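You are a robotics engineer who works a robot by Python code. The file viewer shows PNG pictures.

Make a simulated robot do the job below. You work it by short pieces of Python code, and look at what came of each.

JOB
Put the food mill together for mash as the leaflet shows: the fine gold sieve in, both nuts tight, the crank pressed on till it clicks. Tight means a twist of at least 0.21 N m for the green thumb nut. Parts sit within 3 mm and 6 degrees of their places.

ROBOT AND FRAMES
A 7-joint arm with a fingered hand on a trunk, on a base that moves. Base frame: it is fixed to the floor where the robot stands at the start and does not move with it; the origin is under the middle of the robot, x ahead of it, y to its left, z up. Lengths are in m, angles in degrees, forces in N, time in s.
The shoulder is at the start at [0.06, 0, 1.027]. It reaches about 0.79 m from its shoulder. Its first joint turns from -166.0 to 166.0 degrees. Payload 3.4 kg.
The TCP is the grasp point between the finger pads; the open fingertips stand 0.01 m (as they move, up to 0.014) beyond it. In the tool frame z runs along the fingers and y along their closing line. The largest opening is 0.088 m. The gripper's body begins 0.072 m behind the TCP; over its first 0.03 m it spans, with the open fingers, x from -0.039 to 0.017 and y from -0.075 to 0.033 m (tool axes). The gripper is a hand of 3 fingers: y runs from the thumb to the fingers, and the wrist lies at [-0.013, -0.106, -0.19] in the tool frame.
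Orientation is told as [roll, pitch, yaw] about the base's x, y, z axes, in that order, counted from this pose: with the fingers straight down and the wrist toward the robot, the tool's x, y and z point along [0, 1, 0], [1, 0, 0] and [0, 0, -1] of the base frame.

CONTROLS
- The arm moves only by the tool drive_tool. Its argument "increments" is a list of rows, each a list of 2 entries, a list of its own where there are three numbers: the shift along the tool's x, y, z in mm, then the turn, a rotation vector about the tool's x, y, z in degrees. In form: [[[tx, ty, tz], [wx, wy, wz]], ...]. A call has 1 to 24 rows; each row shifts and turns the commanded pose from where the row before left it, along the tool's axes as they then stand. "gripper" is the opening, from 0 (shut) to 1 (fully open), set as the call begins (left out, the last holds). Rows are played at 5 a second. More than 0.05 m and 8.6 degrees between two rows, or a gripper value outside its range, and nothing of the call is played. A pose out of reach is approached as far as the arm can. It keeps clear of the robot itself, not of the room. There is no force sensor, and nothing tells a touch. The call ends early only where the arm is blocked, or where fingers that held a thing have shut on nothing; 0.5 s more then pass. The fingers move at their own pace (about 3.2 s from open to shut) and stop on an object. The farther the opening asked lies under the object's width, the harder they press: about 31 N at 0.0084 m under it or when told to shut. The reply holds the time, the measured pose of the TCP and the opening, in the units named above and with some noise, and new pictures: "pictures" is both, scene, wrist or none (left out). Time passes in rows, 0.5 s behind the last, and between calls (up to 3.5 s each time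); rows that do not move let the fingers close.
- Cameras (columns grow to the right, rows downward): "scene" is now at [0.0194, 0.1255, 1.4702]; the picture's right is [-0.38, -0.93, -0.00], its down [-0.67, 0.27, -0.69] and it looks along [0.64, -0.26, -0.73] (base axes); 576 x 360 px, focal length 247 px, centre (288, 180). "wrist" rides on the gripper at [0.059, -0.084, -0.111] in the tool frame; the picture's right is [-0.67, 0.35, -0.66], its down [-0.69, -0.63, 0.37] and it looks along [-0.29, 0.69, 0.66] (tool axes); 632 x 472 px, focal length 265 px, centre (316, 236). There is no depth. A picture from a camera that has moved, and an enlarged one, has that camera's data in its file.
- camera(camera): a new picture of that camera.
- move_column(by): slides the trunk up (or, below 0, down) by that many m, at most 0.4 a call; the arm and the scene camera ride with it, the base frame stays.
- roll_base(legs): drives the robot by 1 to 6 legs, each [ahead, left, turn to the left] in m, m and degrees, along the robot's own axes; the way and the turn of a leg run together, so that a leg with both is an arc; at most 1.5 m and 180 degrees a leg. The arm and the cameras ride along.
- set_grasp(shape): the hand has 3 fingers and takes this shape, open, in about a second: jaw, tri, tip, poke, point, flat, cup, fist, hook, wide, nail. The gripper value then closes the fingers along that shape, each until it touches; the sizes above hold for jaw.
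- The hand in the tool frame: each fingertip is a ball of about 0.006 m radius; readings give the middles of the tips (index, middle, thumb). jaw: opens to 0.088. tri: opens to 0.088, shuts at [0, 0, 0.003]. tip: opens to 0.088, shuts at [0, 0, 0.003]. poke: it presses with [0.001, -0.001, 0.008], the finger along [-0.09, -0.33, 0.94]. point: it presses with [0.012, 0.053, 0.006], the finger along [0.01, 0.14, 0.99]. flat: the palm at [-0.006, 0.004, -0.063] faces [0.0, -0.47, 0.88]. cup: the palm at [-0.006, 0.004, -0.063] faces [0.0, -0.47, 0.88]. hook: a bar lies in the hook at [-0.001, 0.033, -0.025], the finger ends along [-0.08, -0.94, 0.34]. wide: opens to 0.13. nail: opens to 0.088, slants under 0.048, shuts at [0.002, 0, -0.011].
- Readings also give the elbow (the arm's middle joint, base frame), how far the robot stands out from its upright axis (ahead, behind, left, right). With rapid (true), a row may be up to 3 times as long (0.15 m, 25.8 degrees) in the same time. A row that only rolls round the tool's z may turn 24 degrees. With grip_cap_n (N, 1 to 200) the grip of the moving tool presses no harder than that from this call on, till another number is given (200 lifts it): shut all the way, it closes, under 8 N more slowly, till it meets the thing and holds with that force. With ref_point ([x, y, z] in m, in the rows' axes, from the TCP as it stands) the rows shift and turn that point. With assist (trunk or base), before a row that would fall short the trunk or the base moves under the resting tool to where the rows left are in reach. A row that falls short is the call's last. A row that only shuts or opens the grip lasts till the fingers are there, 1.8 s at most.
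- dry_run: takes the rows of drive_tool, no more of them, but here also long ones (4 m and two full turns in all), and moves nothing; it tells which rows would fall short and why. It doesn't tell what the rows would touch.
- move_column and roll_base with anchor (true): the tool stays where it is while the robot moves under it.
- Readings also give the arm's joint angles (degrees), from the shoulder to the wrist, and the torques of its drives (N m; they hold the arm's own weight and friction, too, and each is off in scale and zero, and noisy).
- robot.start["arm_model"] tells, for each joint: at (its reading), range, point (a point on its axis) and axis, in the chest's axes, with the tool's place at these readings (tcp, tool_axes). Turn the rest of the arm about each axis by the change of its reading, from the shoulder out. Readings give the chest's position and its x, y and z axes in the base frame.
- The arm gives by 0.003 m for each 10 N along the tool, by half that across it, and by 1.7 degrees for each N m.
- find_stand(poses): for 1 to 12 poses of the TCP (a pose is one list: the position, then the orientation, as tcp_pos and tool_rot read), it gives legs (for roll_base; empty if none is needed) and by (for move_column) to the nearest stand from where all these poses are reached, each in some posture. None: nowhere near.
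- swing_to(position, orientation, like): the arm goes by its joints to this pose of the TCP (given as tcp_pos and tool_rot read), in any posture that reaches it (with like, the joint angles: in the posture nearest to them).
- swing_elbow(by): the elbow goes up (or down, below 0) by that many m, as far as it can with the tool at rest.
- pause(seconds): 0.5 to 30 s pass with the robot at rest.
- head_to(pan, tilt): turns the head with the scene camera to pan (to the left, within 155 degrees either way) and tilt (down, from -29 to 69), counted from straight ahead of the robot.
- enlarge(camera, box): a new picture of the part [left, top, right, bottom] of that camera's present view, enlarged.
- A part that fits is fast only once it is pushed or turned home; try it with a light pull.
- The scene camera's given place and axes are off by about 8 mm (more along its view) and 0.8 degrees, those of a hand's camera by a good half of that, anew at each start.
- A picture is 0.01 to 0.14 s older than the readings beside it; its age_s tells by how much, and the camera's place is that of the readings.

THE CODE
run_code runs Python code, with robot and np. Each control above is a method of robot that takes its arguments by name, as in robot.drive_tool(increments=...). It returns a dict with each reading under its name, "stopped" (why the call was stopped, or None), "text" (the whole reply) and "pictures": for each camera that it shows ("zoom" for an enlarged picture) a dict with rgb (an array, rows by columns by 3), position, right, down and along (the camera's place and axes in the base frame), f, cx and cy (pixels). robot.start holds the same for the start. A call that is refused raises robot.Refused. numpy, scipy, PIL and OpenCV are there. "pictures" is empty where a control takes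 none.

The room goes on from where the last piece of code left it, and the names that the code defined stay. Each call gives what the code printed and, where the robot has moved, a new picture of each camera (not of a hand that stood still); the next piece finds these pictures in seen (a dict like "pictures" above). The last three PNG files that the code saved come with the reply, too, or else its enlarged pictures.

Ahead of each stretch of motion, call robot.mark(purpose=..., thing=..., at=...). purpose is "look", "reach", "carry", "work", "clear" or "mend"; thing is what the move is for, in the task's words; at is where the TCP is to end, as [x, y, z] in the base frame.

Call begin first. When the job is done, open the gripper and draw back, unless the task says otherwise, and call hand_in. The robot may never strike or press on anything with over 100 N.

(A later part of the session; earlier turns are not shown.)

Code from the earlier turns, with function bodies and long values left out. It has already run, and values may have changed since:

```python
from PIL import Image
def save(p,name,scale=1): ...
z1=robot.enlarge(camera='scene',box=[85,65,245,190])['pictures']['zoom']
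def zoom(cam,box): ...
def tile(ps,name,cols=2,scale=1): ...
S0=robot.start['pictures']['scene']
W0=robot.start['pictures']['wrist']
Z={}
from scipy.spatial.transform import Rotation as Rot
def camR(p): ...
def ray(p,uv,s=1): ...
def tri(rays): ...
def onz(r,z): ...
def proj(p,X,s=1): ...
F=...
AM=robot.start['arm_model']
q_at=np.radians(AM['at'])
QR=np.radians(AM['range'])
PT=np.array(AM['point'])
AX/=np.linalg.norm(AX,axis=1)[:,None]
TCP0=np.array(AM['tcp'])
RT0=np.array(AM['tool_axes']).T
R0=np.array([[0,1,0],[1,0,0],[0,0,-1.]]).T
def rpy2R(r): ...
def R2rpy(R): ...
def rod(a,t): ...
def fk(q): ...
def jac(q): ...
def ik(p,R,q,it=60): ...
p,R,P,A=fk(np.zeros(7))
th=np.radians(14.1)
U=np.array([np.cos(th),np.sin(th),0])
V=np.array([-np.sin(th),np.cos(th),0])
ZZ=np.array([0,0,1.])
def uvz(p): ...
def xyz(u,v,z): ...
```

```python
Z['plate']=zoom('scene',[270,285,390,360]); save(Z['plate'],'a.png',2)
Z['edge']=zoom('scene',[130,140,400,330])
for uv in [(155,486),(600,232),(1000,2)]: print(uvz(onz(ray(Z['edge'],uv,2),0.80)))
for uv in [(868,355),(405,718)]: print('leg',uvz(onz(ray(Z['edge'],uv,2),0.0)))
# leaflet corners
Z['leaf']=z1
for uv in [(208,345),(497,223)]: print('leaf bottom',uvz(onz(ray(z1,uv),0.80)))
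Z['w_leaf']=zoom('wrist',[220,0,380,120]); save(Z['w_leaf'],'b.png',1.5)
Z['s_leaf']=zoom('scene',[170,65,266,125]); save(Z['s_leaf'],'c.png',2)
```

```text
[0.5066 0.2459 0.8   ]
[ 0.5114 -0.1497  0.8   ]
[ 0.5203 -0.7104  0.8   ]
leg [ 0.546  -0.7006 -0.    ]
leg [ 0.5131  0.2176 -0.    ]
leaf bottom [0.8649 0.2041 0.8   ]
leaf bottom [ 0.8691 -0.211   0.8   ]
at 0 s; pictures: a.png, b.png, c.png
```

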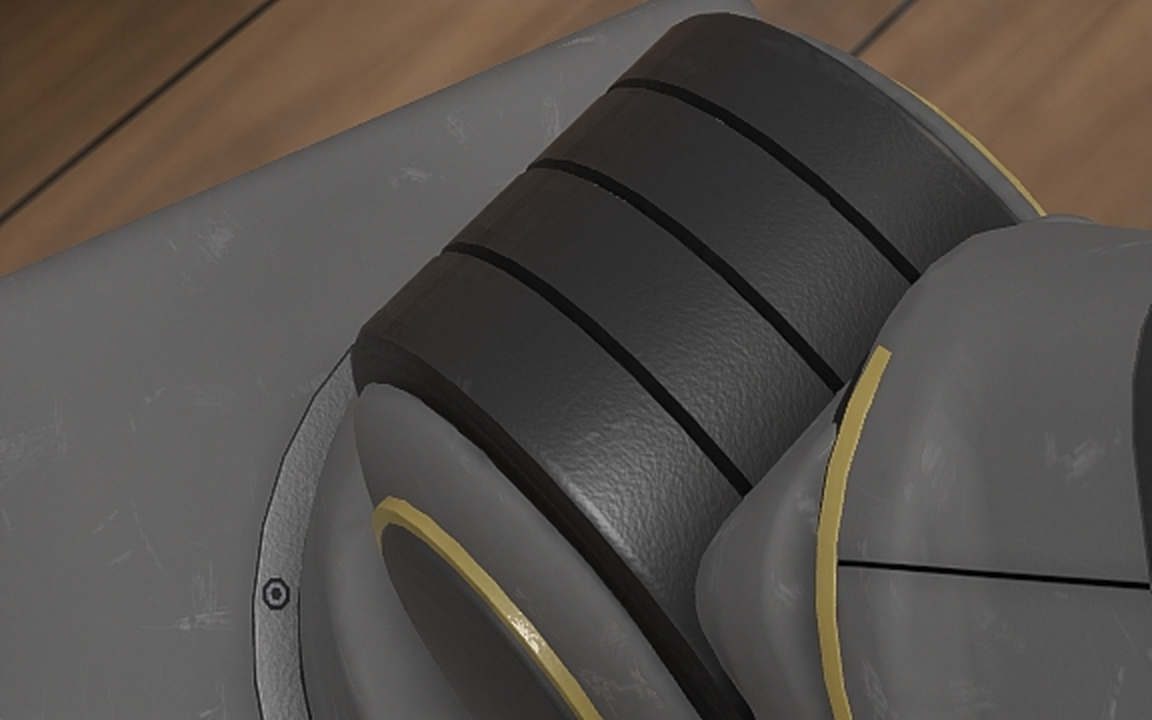

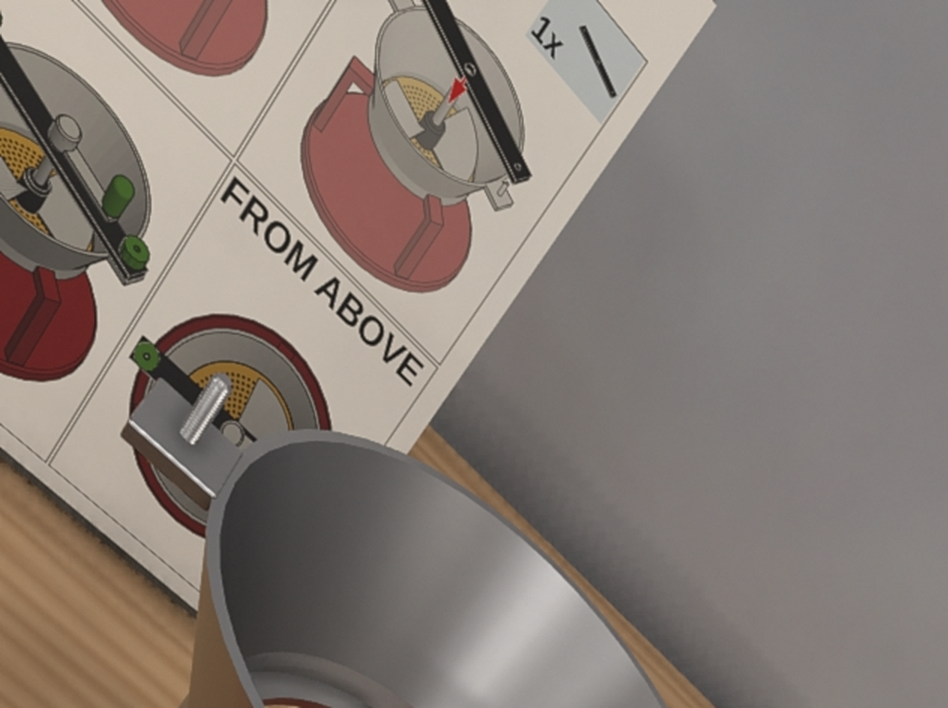

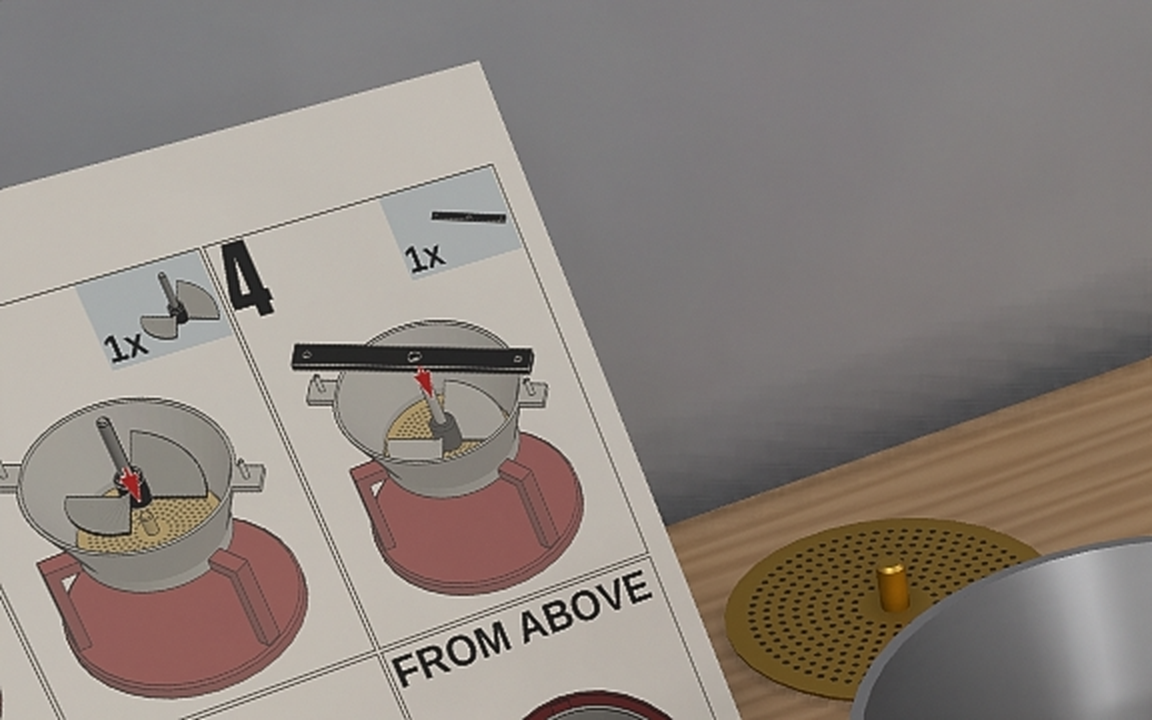

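```python
arc=[(352,343),(316,395),(285,455),(264,520),(253,590),(253,660),(262,718)]
arc2=[(356,393),(330,445),(311,510),(301,570),(299,640),(309,715)]
for z in (0.65,0.7,0.75,0.8,0.85,0.9):
    print(z,np.array([np.linalg.norm(onz(ray(Z['plate'],a,2),z)[:2]-[0.0593,0]) for a in arc]),onz(ray(Z['plate'],(276,594),2),z)[:2]-[0.0593,0],onz(ray(Z['plate'],(300,150),2),z))
X,e=tri([ray(Z['s_leaf'],(480,61),2),ray(Z['w_leaf'],(717,4),1.5)]);print(uvz(X),e)
X,e=tri([ray(Z['s_leaf'],(493,165),2),ray(Z['w_leaf'],(647,61),1.5)]);print(uvz(X),e)
X,e=tri([ray(Z['s_leaf'],(378,651),2),ray(Z['w_leaf'],(235,162),1.5)]);print(uvz(X),e)
print('back edge',uvz(onz(ray(Z['s_leaf'],(900,443),2),0.8)))
```

```text
0.65 [0.1231 0.1155 0.1079 0.1004 0.0927 0.0852 0.0787] [0.0723 0.0477] [ 0.2397 -0.0085  0.65  ]
0.7 [0.1134 0.1073 0.1015 0.0957 0.0898 0.084  0.0789] [0.0655 0.0525] [ 0.2263 -0.0003  0.7   ]
0.75 [0.1043 0.0999 0.0959 0.0918 0.0876 0.0834 0.0796] [0.0586 0.0572] [0.2128 0.0078 0.75  ]
0.8 [0.096  0.0933 0.0911 0.0887 0.0862 0.0834 0.0808] [0.0518 0.0619] [0.1994 0.016  0.8   ]
0.85 [0.0887 0.0878 0.0872 0.0865 0.0855 0.0841 0.0825] [0.0449 0.0667] [0.186  0.0242 0.85  ]
0.9 [0.0827 0.0834 0.0845 0.0853 0.0856 0.0854 0.0847] [0.0381 0.0714] [0.1725 0.0324 0.9   ]
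[ 0.9989 -0.2078  1.0708] [2.3, 2.3]
[ 0.9861 -0.1998  1.0438] [2.2, 2.2]
[ 0.9295 -0.1053  0.9276] [1.9, 1.9]
back edge [ 1.1523 -0.4072  0.8   ]
at 0 s; pictures: none, as the robot has not moved
```

```python
def rows_from(p0,R0_,poses):
    rows=[];p=np.array(p0,float);R=R0_
    for pp,RR in poses:
        rows.append([list(map(float,1000*R.T@(np.array(pp)-p))),list(map(float,np.degrees(Rot.from_matrix(R.T@RR).as_rotvec())))])
        p=np.array(pp,float);R=RR
    return rows
p0=np.array(robot.start['tcp_pos']);Rs=rpy2R([0,0,0])
Rb=rpy2R([0,95,0]); print(Rb[:,2])
for z in (0.70,):
    poses=[([0.5,0,1.0],Rs),([0.45,0,0.8],rpy2R([0,40,0])),([0.3,0,z],Rb)]+[([x,0,z],Rb) for x in np.arange(0.26,-0.04,-0.02)]
    r=robot.dry_run(increments=rows_from(p0,Rs,poses)); print(z,r['text']); print({k:v for k,v in r.items() if k!='text'})
```

```text
[-0.9962  0.      0.0872]
0.7 would fall short: row 15, 16, 17, 18 (row 15: the arm would meet the robot's body; short by 0.017 m and 0.0 degrees; the last pose is in reach with the trunk moved by -0.45 m; with assist the robot looks for a place from which the rows are in reach)
fingertips at the last pose, as now bent (base frame): [[-0.024, 0.005, 0.653], [-0.025, -0.009, 0.652], [-0.014, 0.0, 0.752]]
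{'stopped': None, 'would fall short': "row 15, 16, 17, 18 (row 15: the arm would meet the robot's body; short by 0.017 m and 0.0 degrees; the last pose is in reach with the trunk moved by -0.45 m; with assist the robot looks for a place from which the rows are in reach)", 'fingertips at the last pose, as now bent (base frame)': [[-0.024, 0.005, 0.653], [-0.025, -0.009, 0.652], [-0.014, 0.0, 0.752]], 'pictures': {}}
at 0 s; pictures: scene, wrist
```

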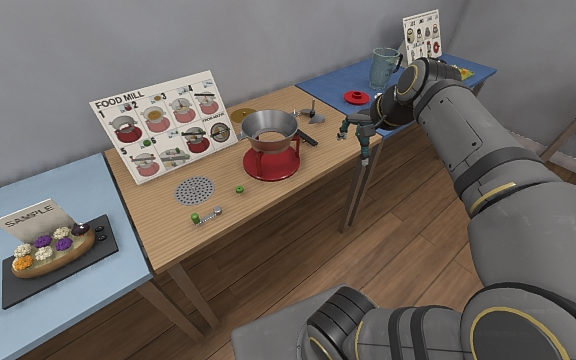

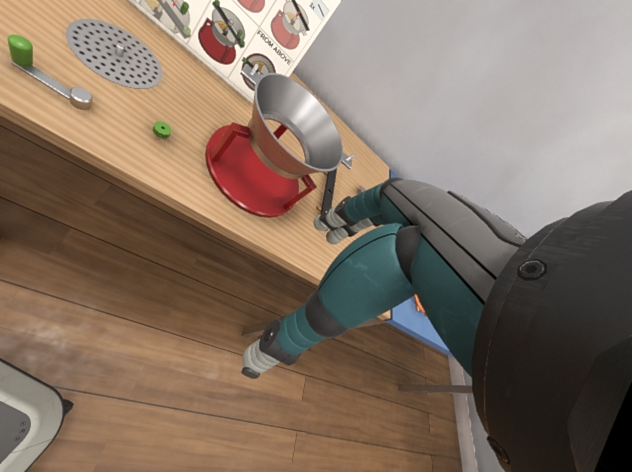

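```python
import re
def probe(z,y,pitch):
    Rb=rpy2R([0,pitch,0]); xs=np.arange(0.26,-0.15,-0.02)
    poses=[([0.5,y,1.0],Rs),([0.45,y,0.8],rpy2R([0,40,0])),([0.3,y,z],Rb)]+[([x,y,z],Rb) for x in xs]
    r=robot.dry_run(increments=rows_from(p0,Rs,poses)); t=r['would fall short']
    m=re.search(r'\(row (\d+): ([^;]*); short by ([\d.]+)',t)
    if m:
        k=int(m.group(1)); print(z,y,pitch,'x=',round(poses[k-1][0][0]+float(m.group(3)),3),m.group(2),k)
    else: print(z,y,pitch,t)
for z in (0.6,0.64,0.67): probe(z,0,85)
for z in (0.68,0.71,0.73,0.75,0.77,0.79,0.81): probe(z,0,120)
for y in (0.12,0.17,-0.08): probe(0.66,y,90); probe(0.73,y,120)
```

```text
0.6 0 85 x= -0.003 the arm would meet the robot's body 18
0.64 0 85 x= 0.026 the arm would meet the robot's body 16
0.67 0 85 x= 0.067 the arm would meet the robot's body 14
0.68 0 120 x= 0.316 joint 6 at its end (1 is at the shoulder) 3
0.71 0 120 x= 0.309 joint 6 at its end (1 is at the shoulder) 3
0.73 0 120 x= 0.305 joint 6 at its end (1 is at the shoulder) 3
0.75 0 120 x= 0.304 joint 6 at its end (1 is at the shoulder) 3
0.77 0 120 x= 0.162 the arm would meet the robot's body 10
0.79 0 120 x= 0.162 the arm would meet the robot's body 10
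0.81 0 120 x= 0.162 the arm would meet the robot's body 10
0.66 0.12 90 x= 0.024 the arm would meet the robot's body 16
0.73 0.12 120 x= 0.311 joint 6 at its end (1 is at the shoulder) 3
0.66 0.17 90 x= 0.024 the arm would meet the robot's body 16
0.73 0.17 120 x= 0.317 joint 6 at its end (1 is at the shoulder) 3
0.66 -0.08 90 x= 0.022 the arm would meet the robot's body 17
0.73 -0.08 120 x= 0.31 joint 6 at its end (1 is at the shoulder) 3
at 0 s; pictures: scene, wrist
```

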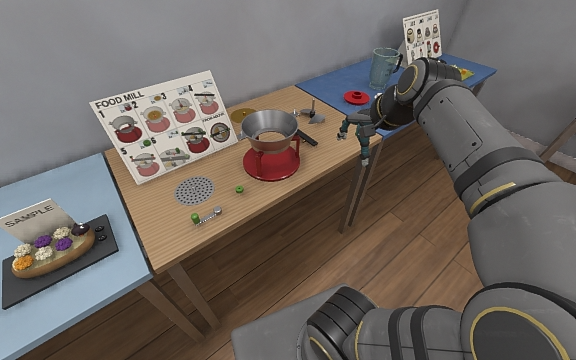

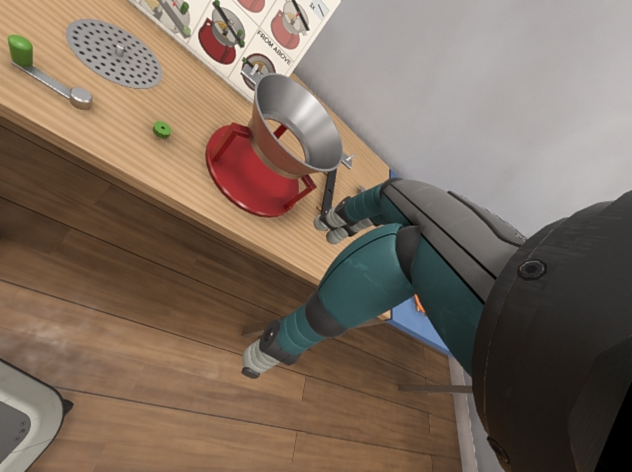

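```python
th=np.radians(15.0); U=np.array([np.cos(th),np.sin(th),0]); V=np.array([-np.sin(th),np.cos(th),0])
goal=xyz(0.21,-0.39,0)[:2]
Vm=np.array([[np.sin(th)/th,-(1-np.cos(th))/th],[(1-np.cos(th))/th,np.sin(th)/th]])
al=np.linalg.solve(Vm,goal); print(goal,al)
robot.mark(purpose='reach',thing='fine gold sieve',at=[1.085,-0.077,0.817])
r=robot.move_column(by=0.088); print(r['text'])
r=robot.roll_base(legs=[[float(al[0]),float(al[1]),15.0]]); print(r['text'])
r=robot.head_to(pan=-6,tilt=55); print(r['text'])
last=r
```

```text
[ 0.3038 -0.3224] [ 0.2599 -0.3603]
time: 1.7
tcp_pos: [0.3516, -0.1699, 1.2084]
tool_rot: [0.0, 0.0, 0.0]
finger_gap: 0.0878
shape: jaw
fingertips: [[0.0041, 0.0484, 0.0018], [-0.0094, 0.0501, 0.0039], [0.0004, -0.0497, 0.0007]]
joint angles: [-18.0, -30.0, -43.2, 110.4, -4.7, 58.2, -26.0]
joint torques: [0.04, 0.27, 1.86, -4.83, 0.24, -0.3, 0.09]
elbow: [-0.0352, -0.0557, 1.3527]
trunk travel left (down, up): [-0.588, 0.002]
robot x, y, heading: [0.0, -0.001, 0.0]
stands out: [0.415, 0.245, 0.24, 0.236]
chest position: [-0.0011, -0.0004, 1.1134]
chest axes: [[1.0, 0.0, 0.0008], [0.0, 1.0, -0.0002], [-0.0008, 0.0002, 1.0]]
head pan, tilt: [-22.1, 46.8]
time: 4.5
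tcp_pos: [0.6899, -0.4044, 1.2089]
tool_rot: [0.0, -0.1, 15.0]
finger_gap: 0.0878
shape: jaw
fingertips: [[0.0041, 0.0484, 0.0018], [-0.0094, 0.0501, 0.0039], [0.0004, -0.0497, 0.0007]]
joint angles: [-18.0, -30.0, -43.2, 110.3, -4.7, 58.3, -26.0]
joint torques: [0.41, -0.41, 1.69, -4.24, 0.15, -0.45, 0.06]
elbow: [0.2869, -0.3947, 1.3508]
trunk travel left (down, up): [-0.588, 0.002]
robot x, y, heading: [0.3099, -0.3322, 14.9]
stands out: [0.415, 0.276, 0.27, 0.273]
chest position: [0.3063, -0.3314, 1.1135]
chest axes: [[0.9658, 0.2593, 0.0011], [-0.2593, 0.9658, -0.0006], [-0.0012, 0.0003, 1.0]]
head pan, tilt: [-22.1, 46.8]
time: 5.7
tcp_pos: [0.6902, -0.4046, 1.2087]
tool_rot: [0.0, -0.1, 15.0]
finger_gap: 0.0878
shape: jaw
fingertips: [[0.0041, 0.0484, 0.0018], [-0.0094, 0.0501, 0.0039], [0.0004, -0.0497, 0.0007]]
joint angles: [-18.0, -30.0, -43.2, 110.4, -4.7, 58.3, -26.0]
joint torques: [0.14, -0.02, 1.63, -4.63, 0.2, -0.38, 0.07]
elbow: [0.2869, -0.3947, 1.3508]
trunk travel left (down, up): [-0.588, 0.002]
robot x, y, heading: [0.3097, -0.3321, 14.9]
stands out: [0.415, 0.277, 0.27, 0.273]
chest position: [0.3065, -0.3315, 1.1135]
chest axes: [[0.9658, 0.2592, 0.0008], [-0.2592, 0.9658, -0.0002], [-0.0008, 0.0, 1.0]]
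head pan, tilt: [-6.0, 55.0]
at 6 s; pictures: scene, wrist
```

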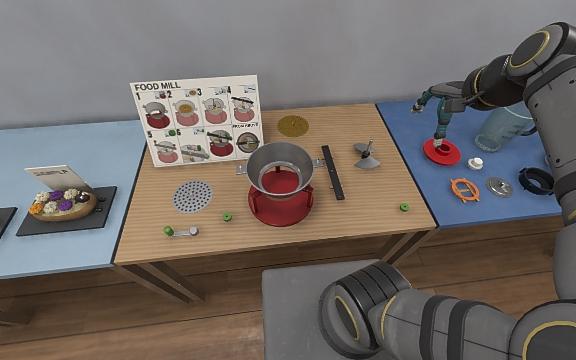

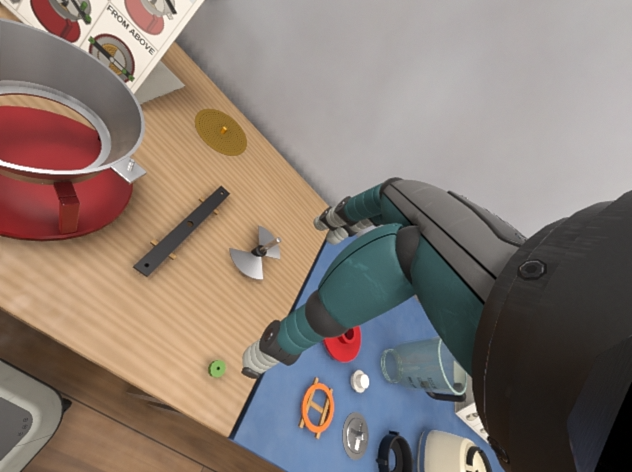

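```python
import cv2
S1=seen['scene'];W1=seen['wrist']
print({k:v for k,v in S1.items() if k!='rgb'});print({k:v for k,v in W1.items() if k!='rgb'})
def zat(cam,uv,k=6):
    W,H=(576,360) if cam=='scene' else (632,472)
    w,h=W/k,H/k
    l=float(np.clip(uv[0]-w/2,0,W-w));t=float(np.clip(uv[1]-h/2,0,H-h))
    l=int(l);t=int(t)
    return zoom(cam,[l,t,int(round(l+w)),int(round(t+h))])
Z['s1_mill']=zat('scene',(280,168)); Z['s1_gold']=zat('scene',(293,126)); Z['s1_bar']=zat('scene',(345,172)); Z['s1_pad']=zat('scene',(367,154))
Z['s1_nut2']=zat('scene',(404,207)); Z['s1_left']=zat('scene',(200,215))
save(Z['s1_mill'],'a.png',2)
tile([Z[k] for k in('s1_gold','s1_bar','s1_pad','s1_nut2')],'b.png',2,1.5)
save(Z['s1_left'],'c.png',2)
Z['w1_stud']=zat('wrist',(120,160));Z['w1_gold']=zat('wrist',(221,132));Z['w1_bar']=zat('wrist',(183,232),4.5);Z['w1_pad']=zat('wrist',(256,252));Z['w1_nut2']=zat('wrist',(217,368));Z['w1_mill']=zoom('wrist',[0,10,240,190])
```

```text
{'position': array([ 0.2841, -0.1825,  1.5462]), 'right': array([ 0.1564, -0.9877,  0.0001]), 'down': array([-0.8089, -0.1281, -0.5738]), 'along': array([ 0.5668,  0.0896, -0.819 ]), 'f': 247.0, 'cx': 288.0, 'cy': 180.0, 'age_s': 0.129}
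{'position': array([ 0.5935, -0.3693,  1.3198]), 'right': array([ 0.5097, -0.5566,  0.656 ]), 'down': array([-0.4298, -0.8253, -0.3663]), 'along': array([ 0.7453, -0.0952, -0.66  ]), 'f': 264.9, 'cx': 316.0, 'cy': 236.0, 'age_s': 0.107}
at 6 s; pictures: a.png, b.png, c.png
```

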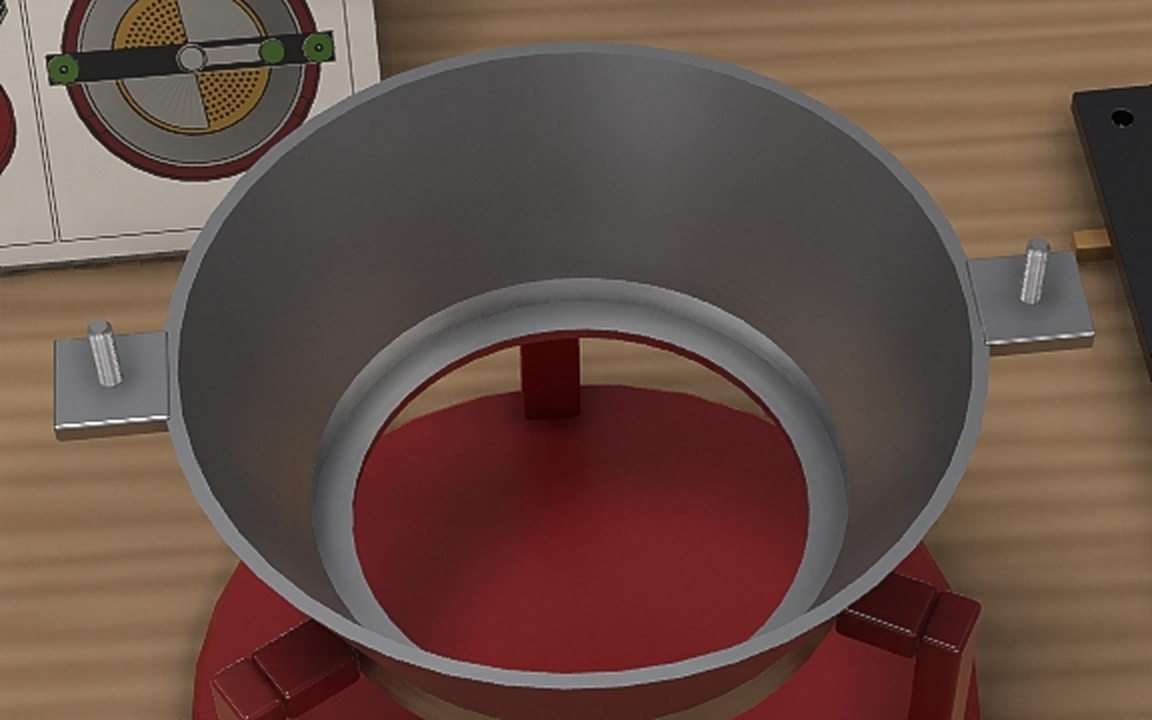

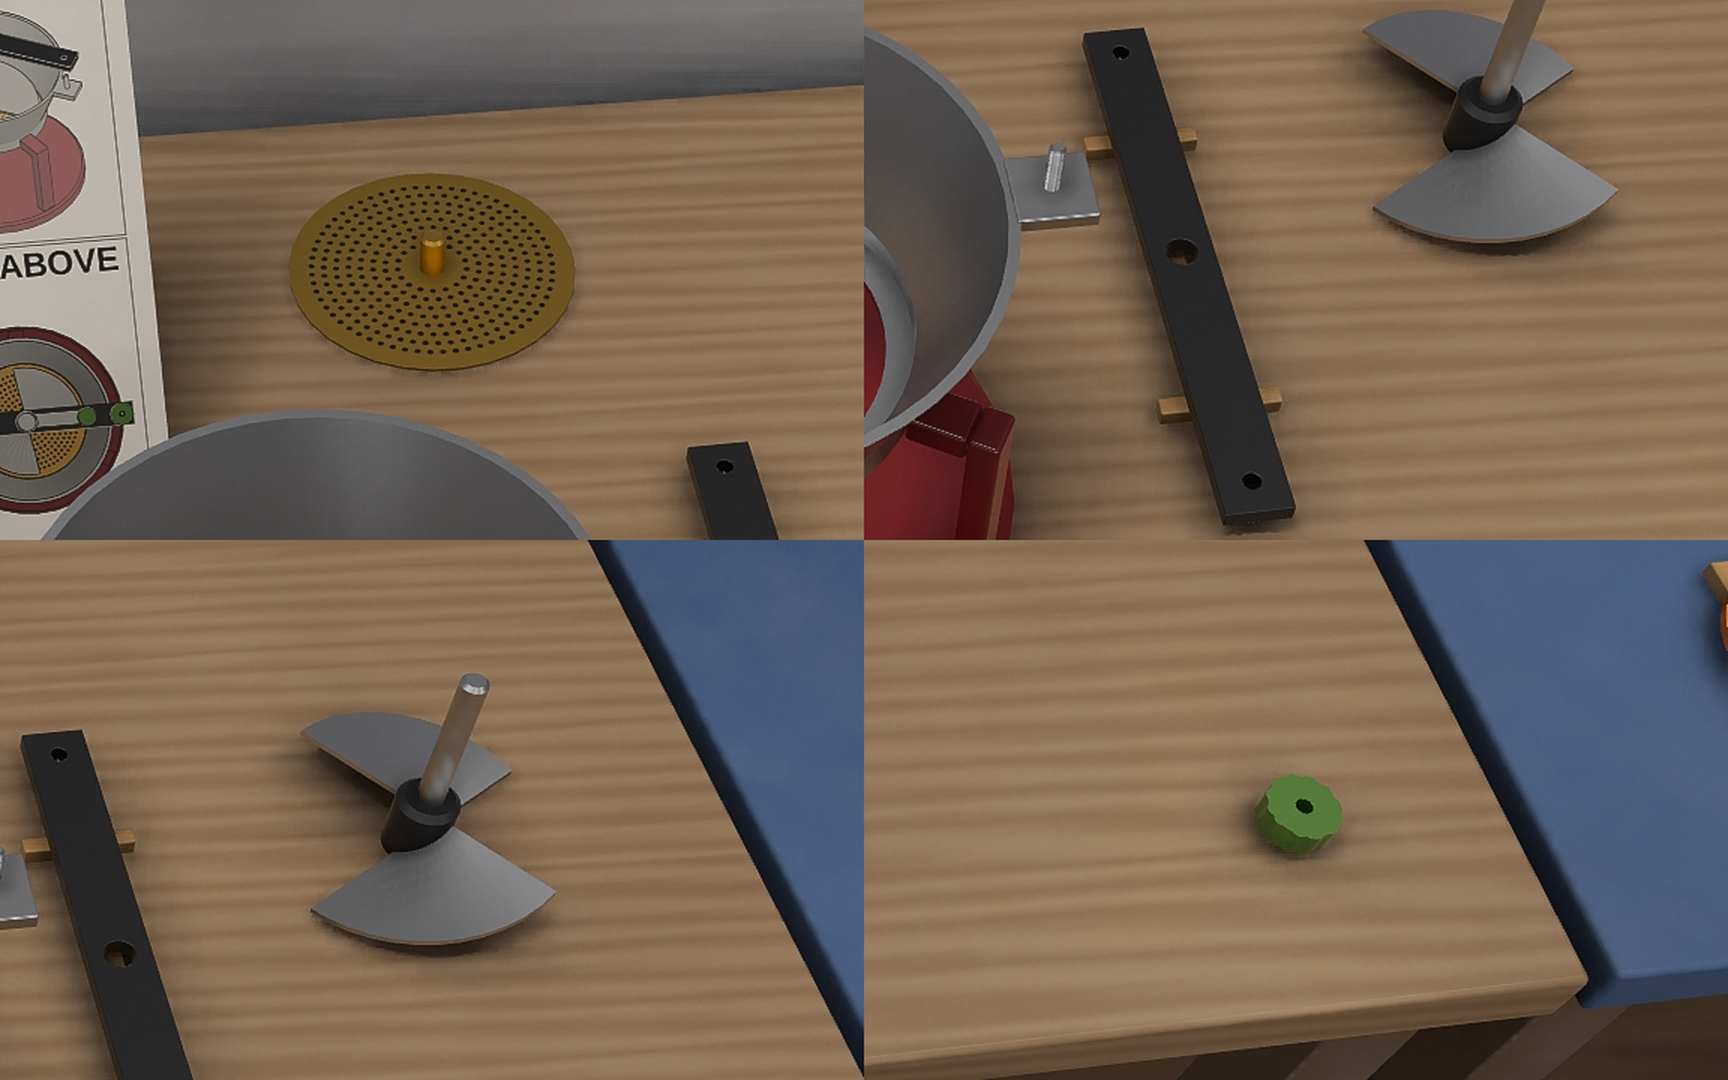

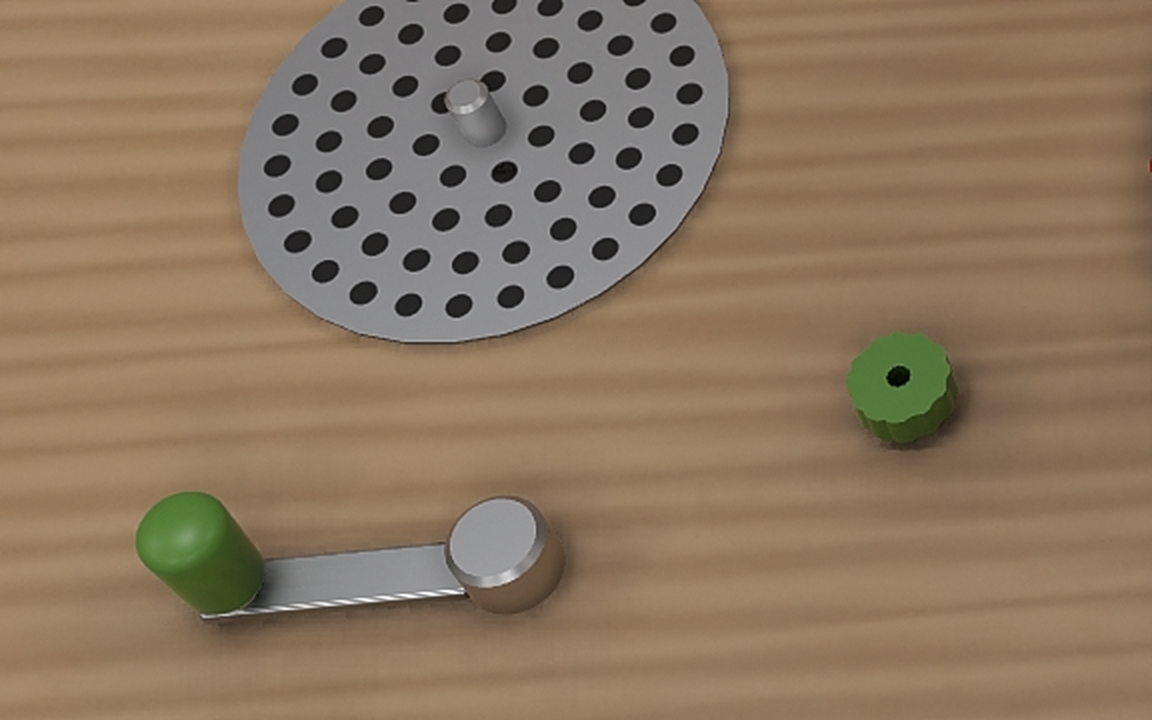

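```python
tile([Z[k] for k in('w1_stud','w1_gold','w1_bar','w1_pad')],'a.png',2,1)
save(Z['w1_nut2'],'b.png',1)
save(Z['w1_mill'],'c.png',2)
```

```text
at 6 s; pictures: a.png, b.png, c.png
```

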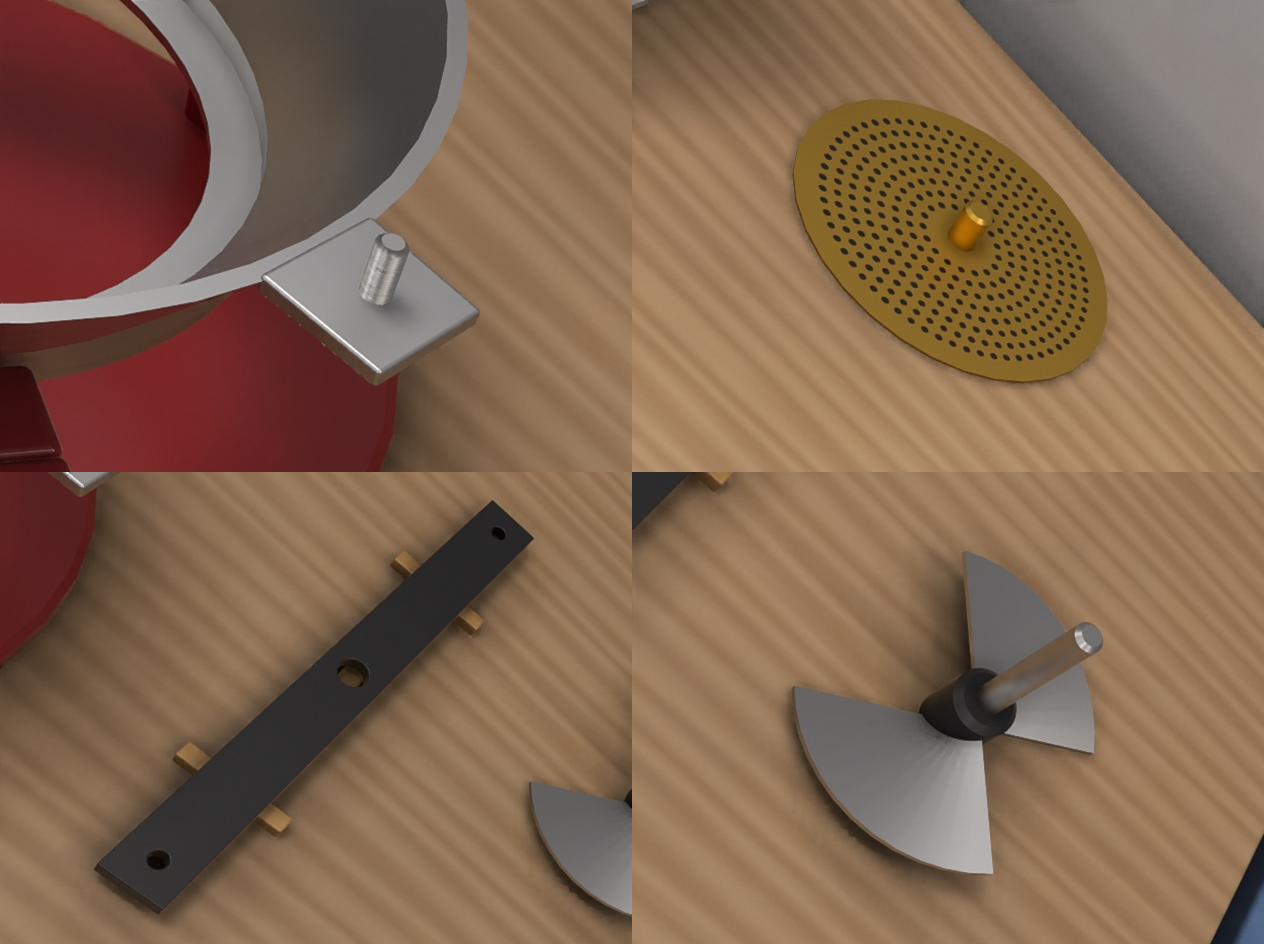

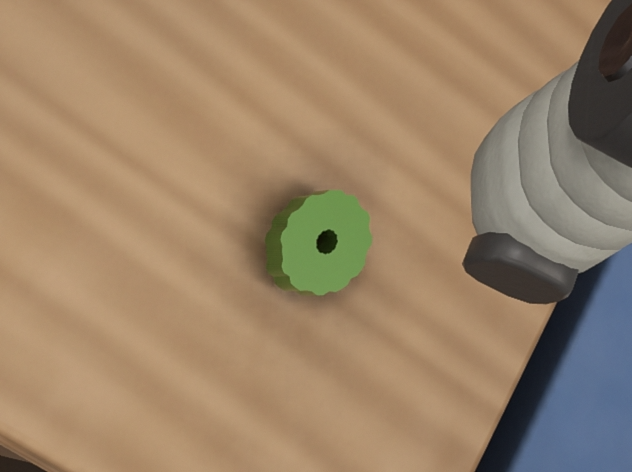

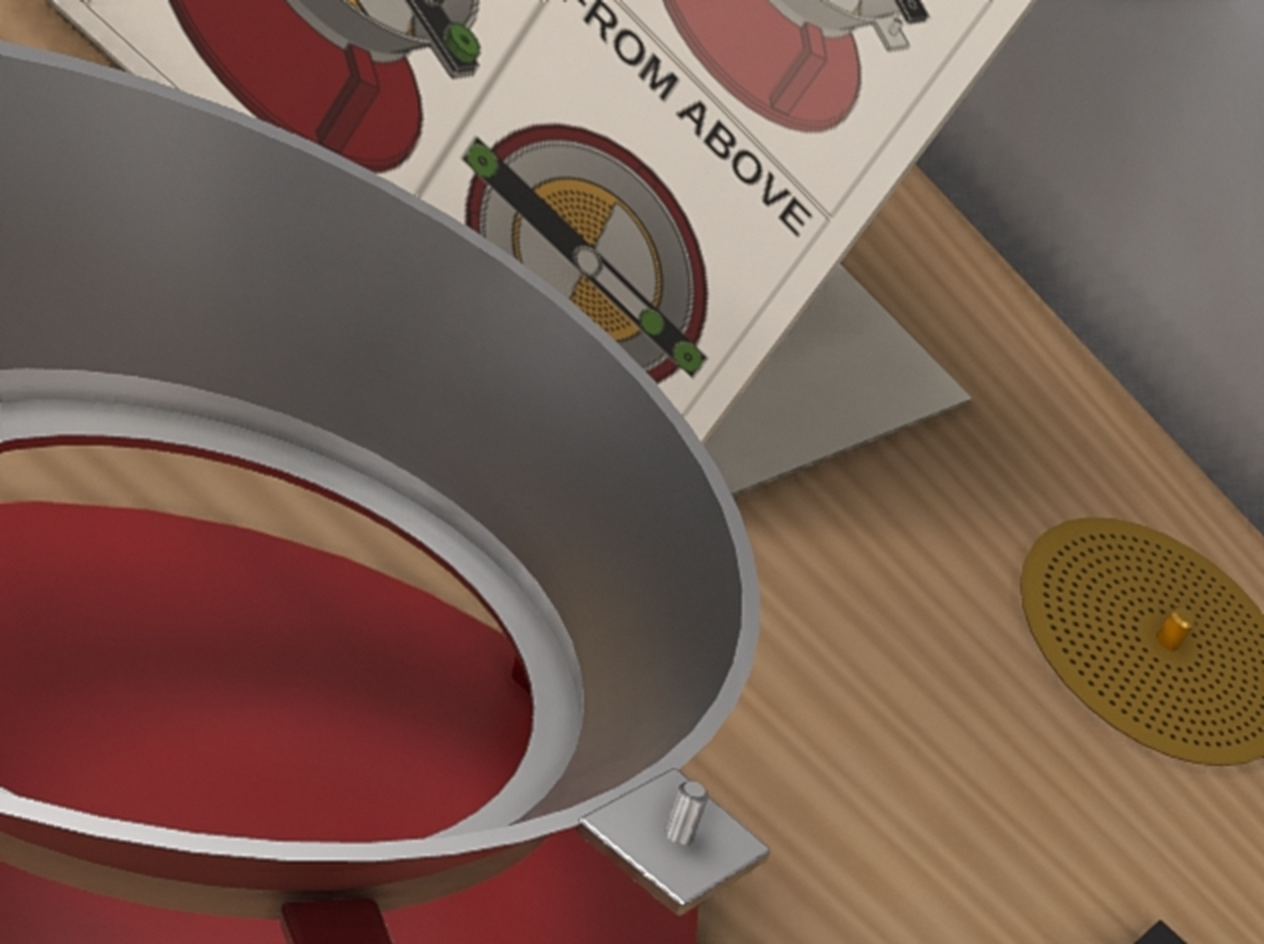

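```python
from scipy.optimize import least_squares
OBS=[]  # name, pic key, uv (scale 1)
def ob(n,k,uv,s=1,off=(0,0)): OBS.append((n,k,((uv[0]-off[0])/s,(uv[1]-off[1])/s)))
for n,v in F.items():
    if n!='hole':
        for k,uv in v: ob(n,k,uv,2)
ob('gold','s_mill',(267,170),2); ob('pad_top','s_right',(406,80),2); ob('bar_near','s_right',(407,605),2)
ob('pad_a','s_right',(339,380),2);ob('pad_b','s_right',(550,280),2);ob('pad_c','s_right',(233,237),2);ob('pad_d','s_right',(432,217),2)
ob('studL_top','s1_mill',(98,327),2);ob('studR_top','s1_mill',(1038,244),2);ob('studL_base','s1_mill',(111,379),2);ob('studR_base','s1_mill',(1030,297),2)
ob('gold','s1_gold',(432,237),1.5)
ob('bar_far','s1_bar',(1121,52),1.5,(864,0));ob('bar_mid','s1_bar',(1182,251),1.5,(864,0));ob('bar_near','s1_bar',(1252,481),1.5,(864,0))
ob('pad_top','s1_pad',(475,682),1.5,(0,540));ob('pad_a','s1_pad',(311,910),1.5,(0,540));ob('pad_b','s1_pad',(556,891),1.5,(0,540));ob('pad_c','s1_pad',(301,733),1.5,(0,540));ob('pad_d','s1_pad',(511,771),1.5,(0,540))
ob('nut2','s1_nut2',(1304,806),1.5,(864,540))
ob('nut1','s1_left',(898,376),2);ob('hub','s1_left',(493,537),2);ob('coarsepin','s1_left',(466,93),2)
ob('studR_top','w1_stud',(393,242));ob('studR_base','w1_stud',(376,291))
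ob('gold','w1_gold',(979,212),1,(632,0))
ob('bar_far','w1_bar',(498,533.5),1,(0,472));ob('bar_mid','w1_bar',(353,673),1,(0,472));ob('bar_near','w1_bar',(158.5,860),1,(0,472))
ob('pad_top','w1_pad',(1091,636),1,(632,472));ob('pad_a','w1_pad',(795,686),1,(632,472));ob('pad_b','w1_pad',(993,873),1,(632,472));ob('pad_c','w1_pad',(966,550),1,(632,472));ob('pad_d','w1_pad',(1094,752),1,(632,472))
ob('nut2','w1_nut2',(327,241.5))
def view(k):
    a=k.split('_')[0]; return a if len(a)>1 else a+'0'
CAL={'s':np.zeros(6),'w':np.zeros(6)}; VE={}; PTS={}
def fix(p,kind,ve=None,cal=None):
    c=(CAL[kind] if cal is None else cal).copy()
    if ve is not None: c=c+ve
    R=camR(p); q=dict(p); q['position']=np.array(p['position'])+R@c[:3]; R2=R@Rot.from_rotvec(c[3:]).as_matrix()
    q['right'],q['down'],q['along']=R2.T; return q
def C(k): return fix(Z[k],k[0],VE.get(view(k)))
EQZ=[('studL_top','studR_top'),('studL_base','studR_base'),('nut1','nut2'),('bar_near','bar_far'),('bar_mid','bar_far'),('gold','coarsepin'),('pad_a','pad_d'),('pad_b','pad_c')]
EQXY=[('studL_top','studL_base'),('studR_top','studR_base')]
def ba(verbose=True):
    names=sorted({o[0] for o in OBS}); views=sorted({view(o[1]) for o in OBS})
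    names=[n for n in names if len({view(o[1]) for o in OBS if o[0]==n})>1]
    obs=[o for o in OBS if o[0] in names]
    X0=[tri([ray(C(o[1]),o[2]) for o in obs if o[0]==n])[0] for n in names]
    x0=np.r_[CAL['s'],CAL['w'],np.zeros(6*len(views)),np.ravel(X0)]
    Rm=np.array([camR(Z[o[1]]) for o in obs]);Pm=np.array([Z[o[1]]['position'] for o in obs])
    nu=np.array([[(o[2][0]-Z[o[1]]['cx'])/Z[o[1]]['f'],(o[2][1]-Z[o[1]]['cy'])/Z[o[1]]['f']] for o in obs])
    ki=np.array([0 if o[1][0]=='s' else 1 for o in obs]);vi=np.array([views.index(view(o[1])) for o in obs]);ni=np.array([names.index(o[0]) for o in obs])
    def un(x): return x[:12].reshape(2,6),x[12:12+6*len(views)].reshape(-1,6),x[12+6*len(views):].reshape(-1,3)
    def rep(x):
        cal,ve,X=un(x); c=cal[ki]+ve[vi]
        d=np.einsum('nji,nj->ni',Rm,X[ni]-Pm)-c[:,:3]
        d=Rot.from_rotvec(c[:,3:]).inv().apply(d)
        return (d[:,:2]/d[:,2:]-nu),d[:,2]
    def res(x):
        cal,ve,X=un(x); e,dep=rep(x)
        sig=np.hypot(0.0007,0.00025/dep)[:,None]
        r=[(e/sig).ravel(),cal[0]/np.r_[[.005,.005,.008],[np.radians(.5)]*3],cal[1]/np.r_[[.003,.003,.005],[np.radians(.3)]*3],(ve/np.r_[[.0005]*3,[np.radians(.05)]*3]).ravel()]
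        r.append([(X[names.index(a)][2]-X[names.index(b)][2])/0.0002 for a,b in EQZ if a in names and b in names])
        for a,b in EQXY:
            if a in names and b in names: r.append((X[names.index(a)][:2]-X[names.index(b)][:2])/0.0002)
        return np.concatenate(r)
    s=least_squares(res,x0,x_scale=1e-3,loss='soft_l1',f_scale=2)
    cal,ve,X=un(s.x); CAL['s'],CAL['w']=cal[0].copy(),cal[1].copy()
    sd=np.sqrt(np.diag(np.linalg.inv(s.jac.T@s.jac))); sc,_,sX=un(sd)
    for v,e in zip(views,ve): VE[v]=e.copy()
    for n,x,e in zip(names,X,sX):
        PTS[n]=x.copy()
        if verbose: print(f'{n:11s}',x,'uv',uvz(x)[:2],'sd',np.round(e*1000,1))
    for i in (0,1): print('cal',np.round(cal[i,:3]*1000,1),np.round(np.degrees(cal[i,3:]),2),'sd',np.round(sc[i,:3]*1000,1),np.round(np.degrees(sc[i,3:]),2))
    e,dep=rep(s.x); mm=np.linalg.norm(e,axis=1)*dep*1000
    print('cost',round(s.cost,1),'rms mm',np.sqrt((mm**2).mean()).round(2),'worst',[(obs[i][0],obs[i][1],mm[i].round(1)) for i in np.argsort(-mm)[:4]])
    print('ve',{v:(np.round(e[:3]*1000,1).tolist(),np.round(np.degrees(e[3:]),2).tolist()) for v,e in zip(views,ve)})
ba()
print([Z[k]['position'] for k in Z if k.startswith('w1')])
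```

```text
bar_far     [ 0.9724 -0.2269  0.818 ] uv [ 0.8805 -0.4708] sd [2.8 2.8 4.1]
bar_mid     [ 0.8642 -0.2604  0.818 ] uv [ 0.7673 -0.4752] sd [2.6 2.7 4.1]
bar_near    [ 0.756  -0.2938  0.818 ] uv [ 0.6542 -0.4795] sd [2.6 2.7 4.1]
coarsepin   [0.6768 0.2158 0.8241] uv [0.7096 0.0333] sd [2.2 2.  4.3]
gold        [ 1.0928 -0.0771  0.824 ] uv [ 1.0356 -0.3573] sd [3.  2.6 4.3]
hub         [0.5485 0.1559 0.8223] uv [0.5702 0.0087] sd [2.2 2.1 4.1]
nut1        [0.6128 0.0677 0.8192] uv [ 0.6094 -0.0932] sd [2.3 2.2 4.1]
nut2        [ 0.7474 -0.5103  0.8192] uv [ 0.5898 -0.6864] sd [3.  3.4 4.1]
pad_a       [ 0.9134 -0.3413  0.8047] uv [ 0.794 -0.566] sd [3.  2.9 4.4]
pad_b       [ 0.925  -0.4392  0.8221] uv [ 0.7798 -0.6636] sd [3.2 3.2 4.4]
pad_c       [ 1.0009 -0.332   0.8221] uv [ 0.8809 -0.5798] sd [3.2 2.9 4.4]
pad_d       [ 1.0104 -0.4296  0.8047] uv [ 0.8648 -0.6765] sd [3.4 3.2 4.4]
pad_top     [ 0.9618 -0.3856  0.9002] uv [ 0.8293 -0.6214] sd [3.3 2.9 4.3]
studL_base  [0.6918 0.0177 0.9767] uv [ 0.6728 -0.1619] sd [2.1 2.1 3.8]
studL_top   [0.6918 0.0178 0.9955] uv [ 0.6728 -0.1619] sd [2.1 2.1 3.8]
studR_base  [ 0.7553 -0.1998  0.9767] uv [ 0.6779 -0.3885] sd [2.4 2.4 3.8]
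studR_top   [ 0.7553 -0.1998  0.9955] uv [ 0.6779 -0.3884] sd [2.4 2.4 3.8]
cal [ 1.3 11.  -2.4] [ 0.81  0.06 -0.52] sd [2.7 2.9 3.9] [0.13 0.15 0.16]
cal [ 1.1 -0.6 -3.9] [-0.19 -0.24 -0.17] sd [2.5 2.6 3.5] [0.17 0.15 0.16]
cost 14.3 rms mm 0.38 worst [('pad_d', 's_right', np.float64(0.9)), ('studL_top', 'w_mill', np.float64(0.8)), ('pad_c', 's1_pad', np.float64(0.8)), ('studR_top', 's_mill', np.float64(0.7))]
ve {'s0': ([-0.1, 0.1, -0.0], [-0.02, -0.02, 0.01]), 's1': ([0.1, -0.0, 0.0], [0.03, 0.02, -0.01]), 'w0': ([0.2, -0.1, -0.1], [0.01, 0.02, -0.0]), 'w1': ([-0.1, 0.1, 0.0], [-0.01, -0.02, -0.0])}
[array([ 0.5935, -0.3693,  1.3198]), array([ 0.5935, -0.3693,  1.3198]), array([ 0.5935, -0.3693,  1.3198]), array([ 0.5935, -0.3693,  1.3198]), array([ 0.5935, -0.3693,  1.3198]), array([ 0.5935, -0.3693,  1.3198])]
at 6 s; pictures: none, as the robot has not moved
```

```python
Z['s_edge']=Z['edge'];Z['s1_full']=S1;Z['w1_full']=W1
for uv in [(853,345),(868,357),(882,349)]: print('leg',uvz(onz(ray(C('s_edge'),uv,2),0.0)))
print('corner',uvz(onz(ray(C('s1_nut2'),(1586-864,978-540),1.5),0.804)),uvz(onz(ray(C('s1_full'),(116,262)),0.804)))
from PIL import ImageDraw
def overlay(p,pts=(),lines=(),s=2,balls=()):
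    im=Image.fromarray(np.asarray(p['rgb']).astype(np.uint8)); im=im.resize((int(im.width*s),int(im.height*s)),Image.LANCZOS); d=ImageDraw.Draw(im)
    for X in pts:
        u,v=proj(p,X,s); d.line([u-6,v,u+6,v],fill=(0,255,255)); d.line([u,v-6,u,v+6],fill=(0,255,255))
    for L in lines:
        for u,v in proj(p,L,s): d.ellipse([u-.7,v-.7,u+.7,v+.7],fill=(255,0,255))
    for X,rr in balls:
        n=X-p['position'];n/=np.linalg.norm(n);a=np.cross(n,[0,0.1,1]);a/=np.linalg.norm(a);b=np.cross(n,a)
        t=np.linspace(0,2*np.pi,40)[:,None]
        for u,v in proj(p,X+rr*(np.cos(t)*a+np.sin(t)*b),s): d.ellipse([u-1,v-1,u+1,v+1],fill=(255,255,0))
    return np.asarray(im)
def circ(c,r,n=90,R=np.eye(3)):
    t=np.linspace(0,2*np.pi,n,endpoint=False); return np.array(c)+r*np.c_[np.cos(t),np.sin(t),0*t]@R.T
def pose(r): return np.array(r['tcp_pos']),rpy2R(r['tool_rot'])
def tips(r):
    p,R=pose(r); return [p+R@np.array(t) for t in r['fingertips']]
Z['s1_hand']=zat('scene',(430,120));Z['w1_f']=zat('wrist',(345,225));Z['w1_t']=zat('wrist',(270,350))
T=tips(last)
tile([overlay(C(k),pts=T,balls=[(t,0.006) for t in T],s=1.3) for k in('s1_hand','w1_f','w1_t')],'a.png',2)
```

```text
leg [ 0.5759 -0.7192 -0.    ]
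leg [ 0.5418 -0.7231  0.    ]
leg [ 0.5385 -0.7555  0.    ]
corner [ 0.5187 -0.771   0.804 ] [0.4962 0.2289 0.804 ]
at 6 s; pictures: a.png
```

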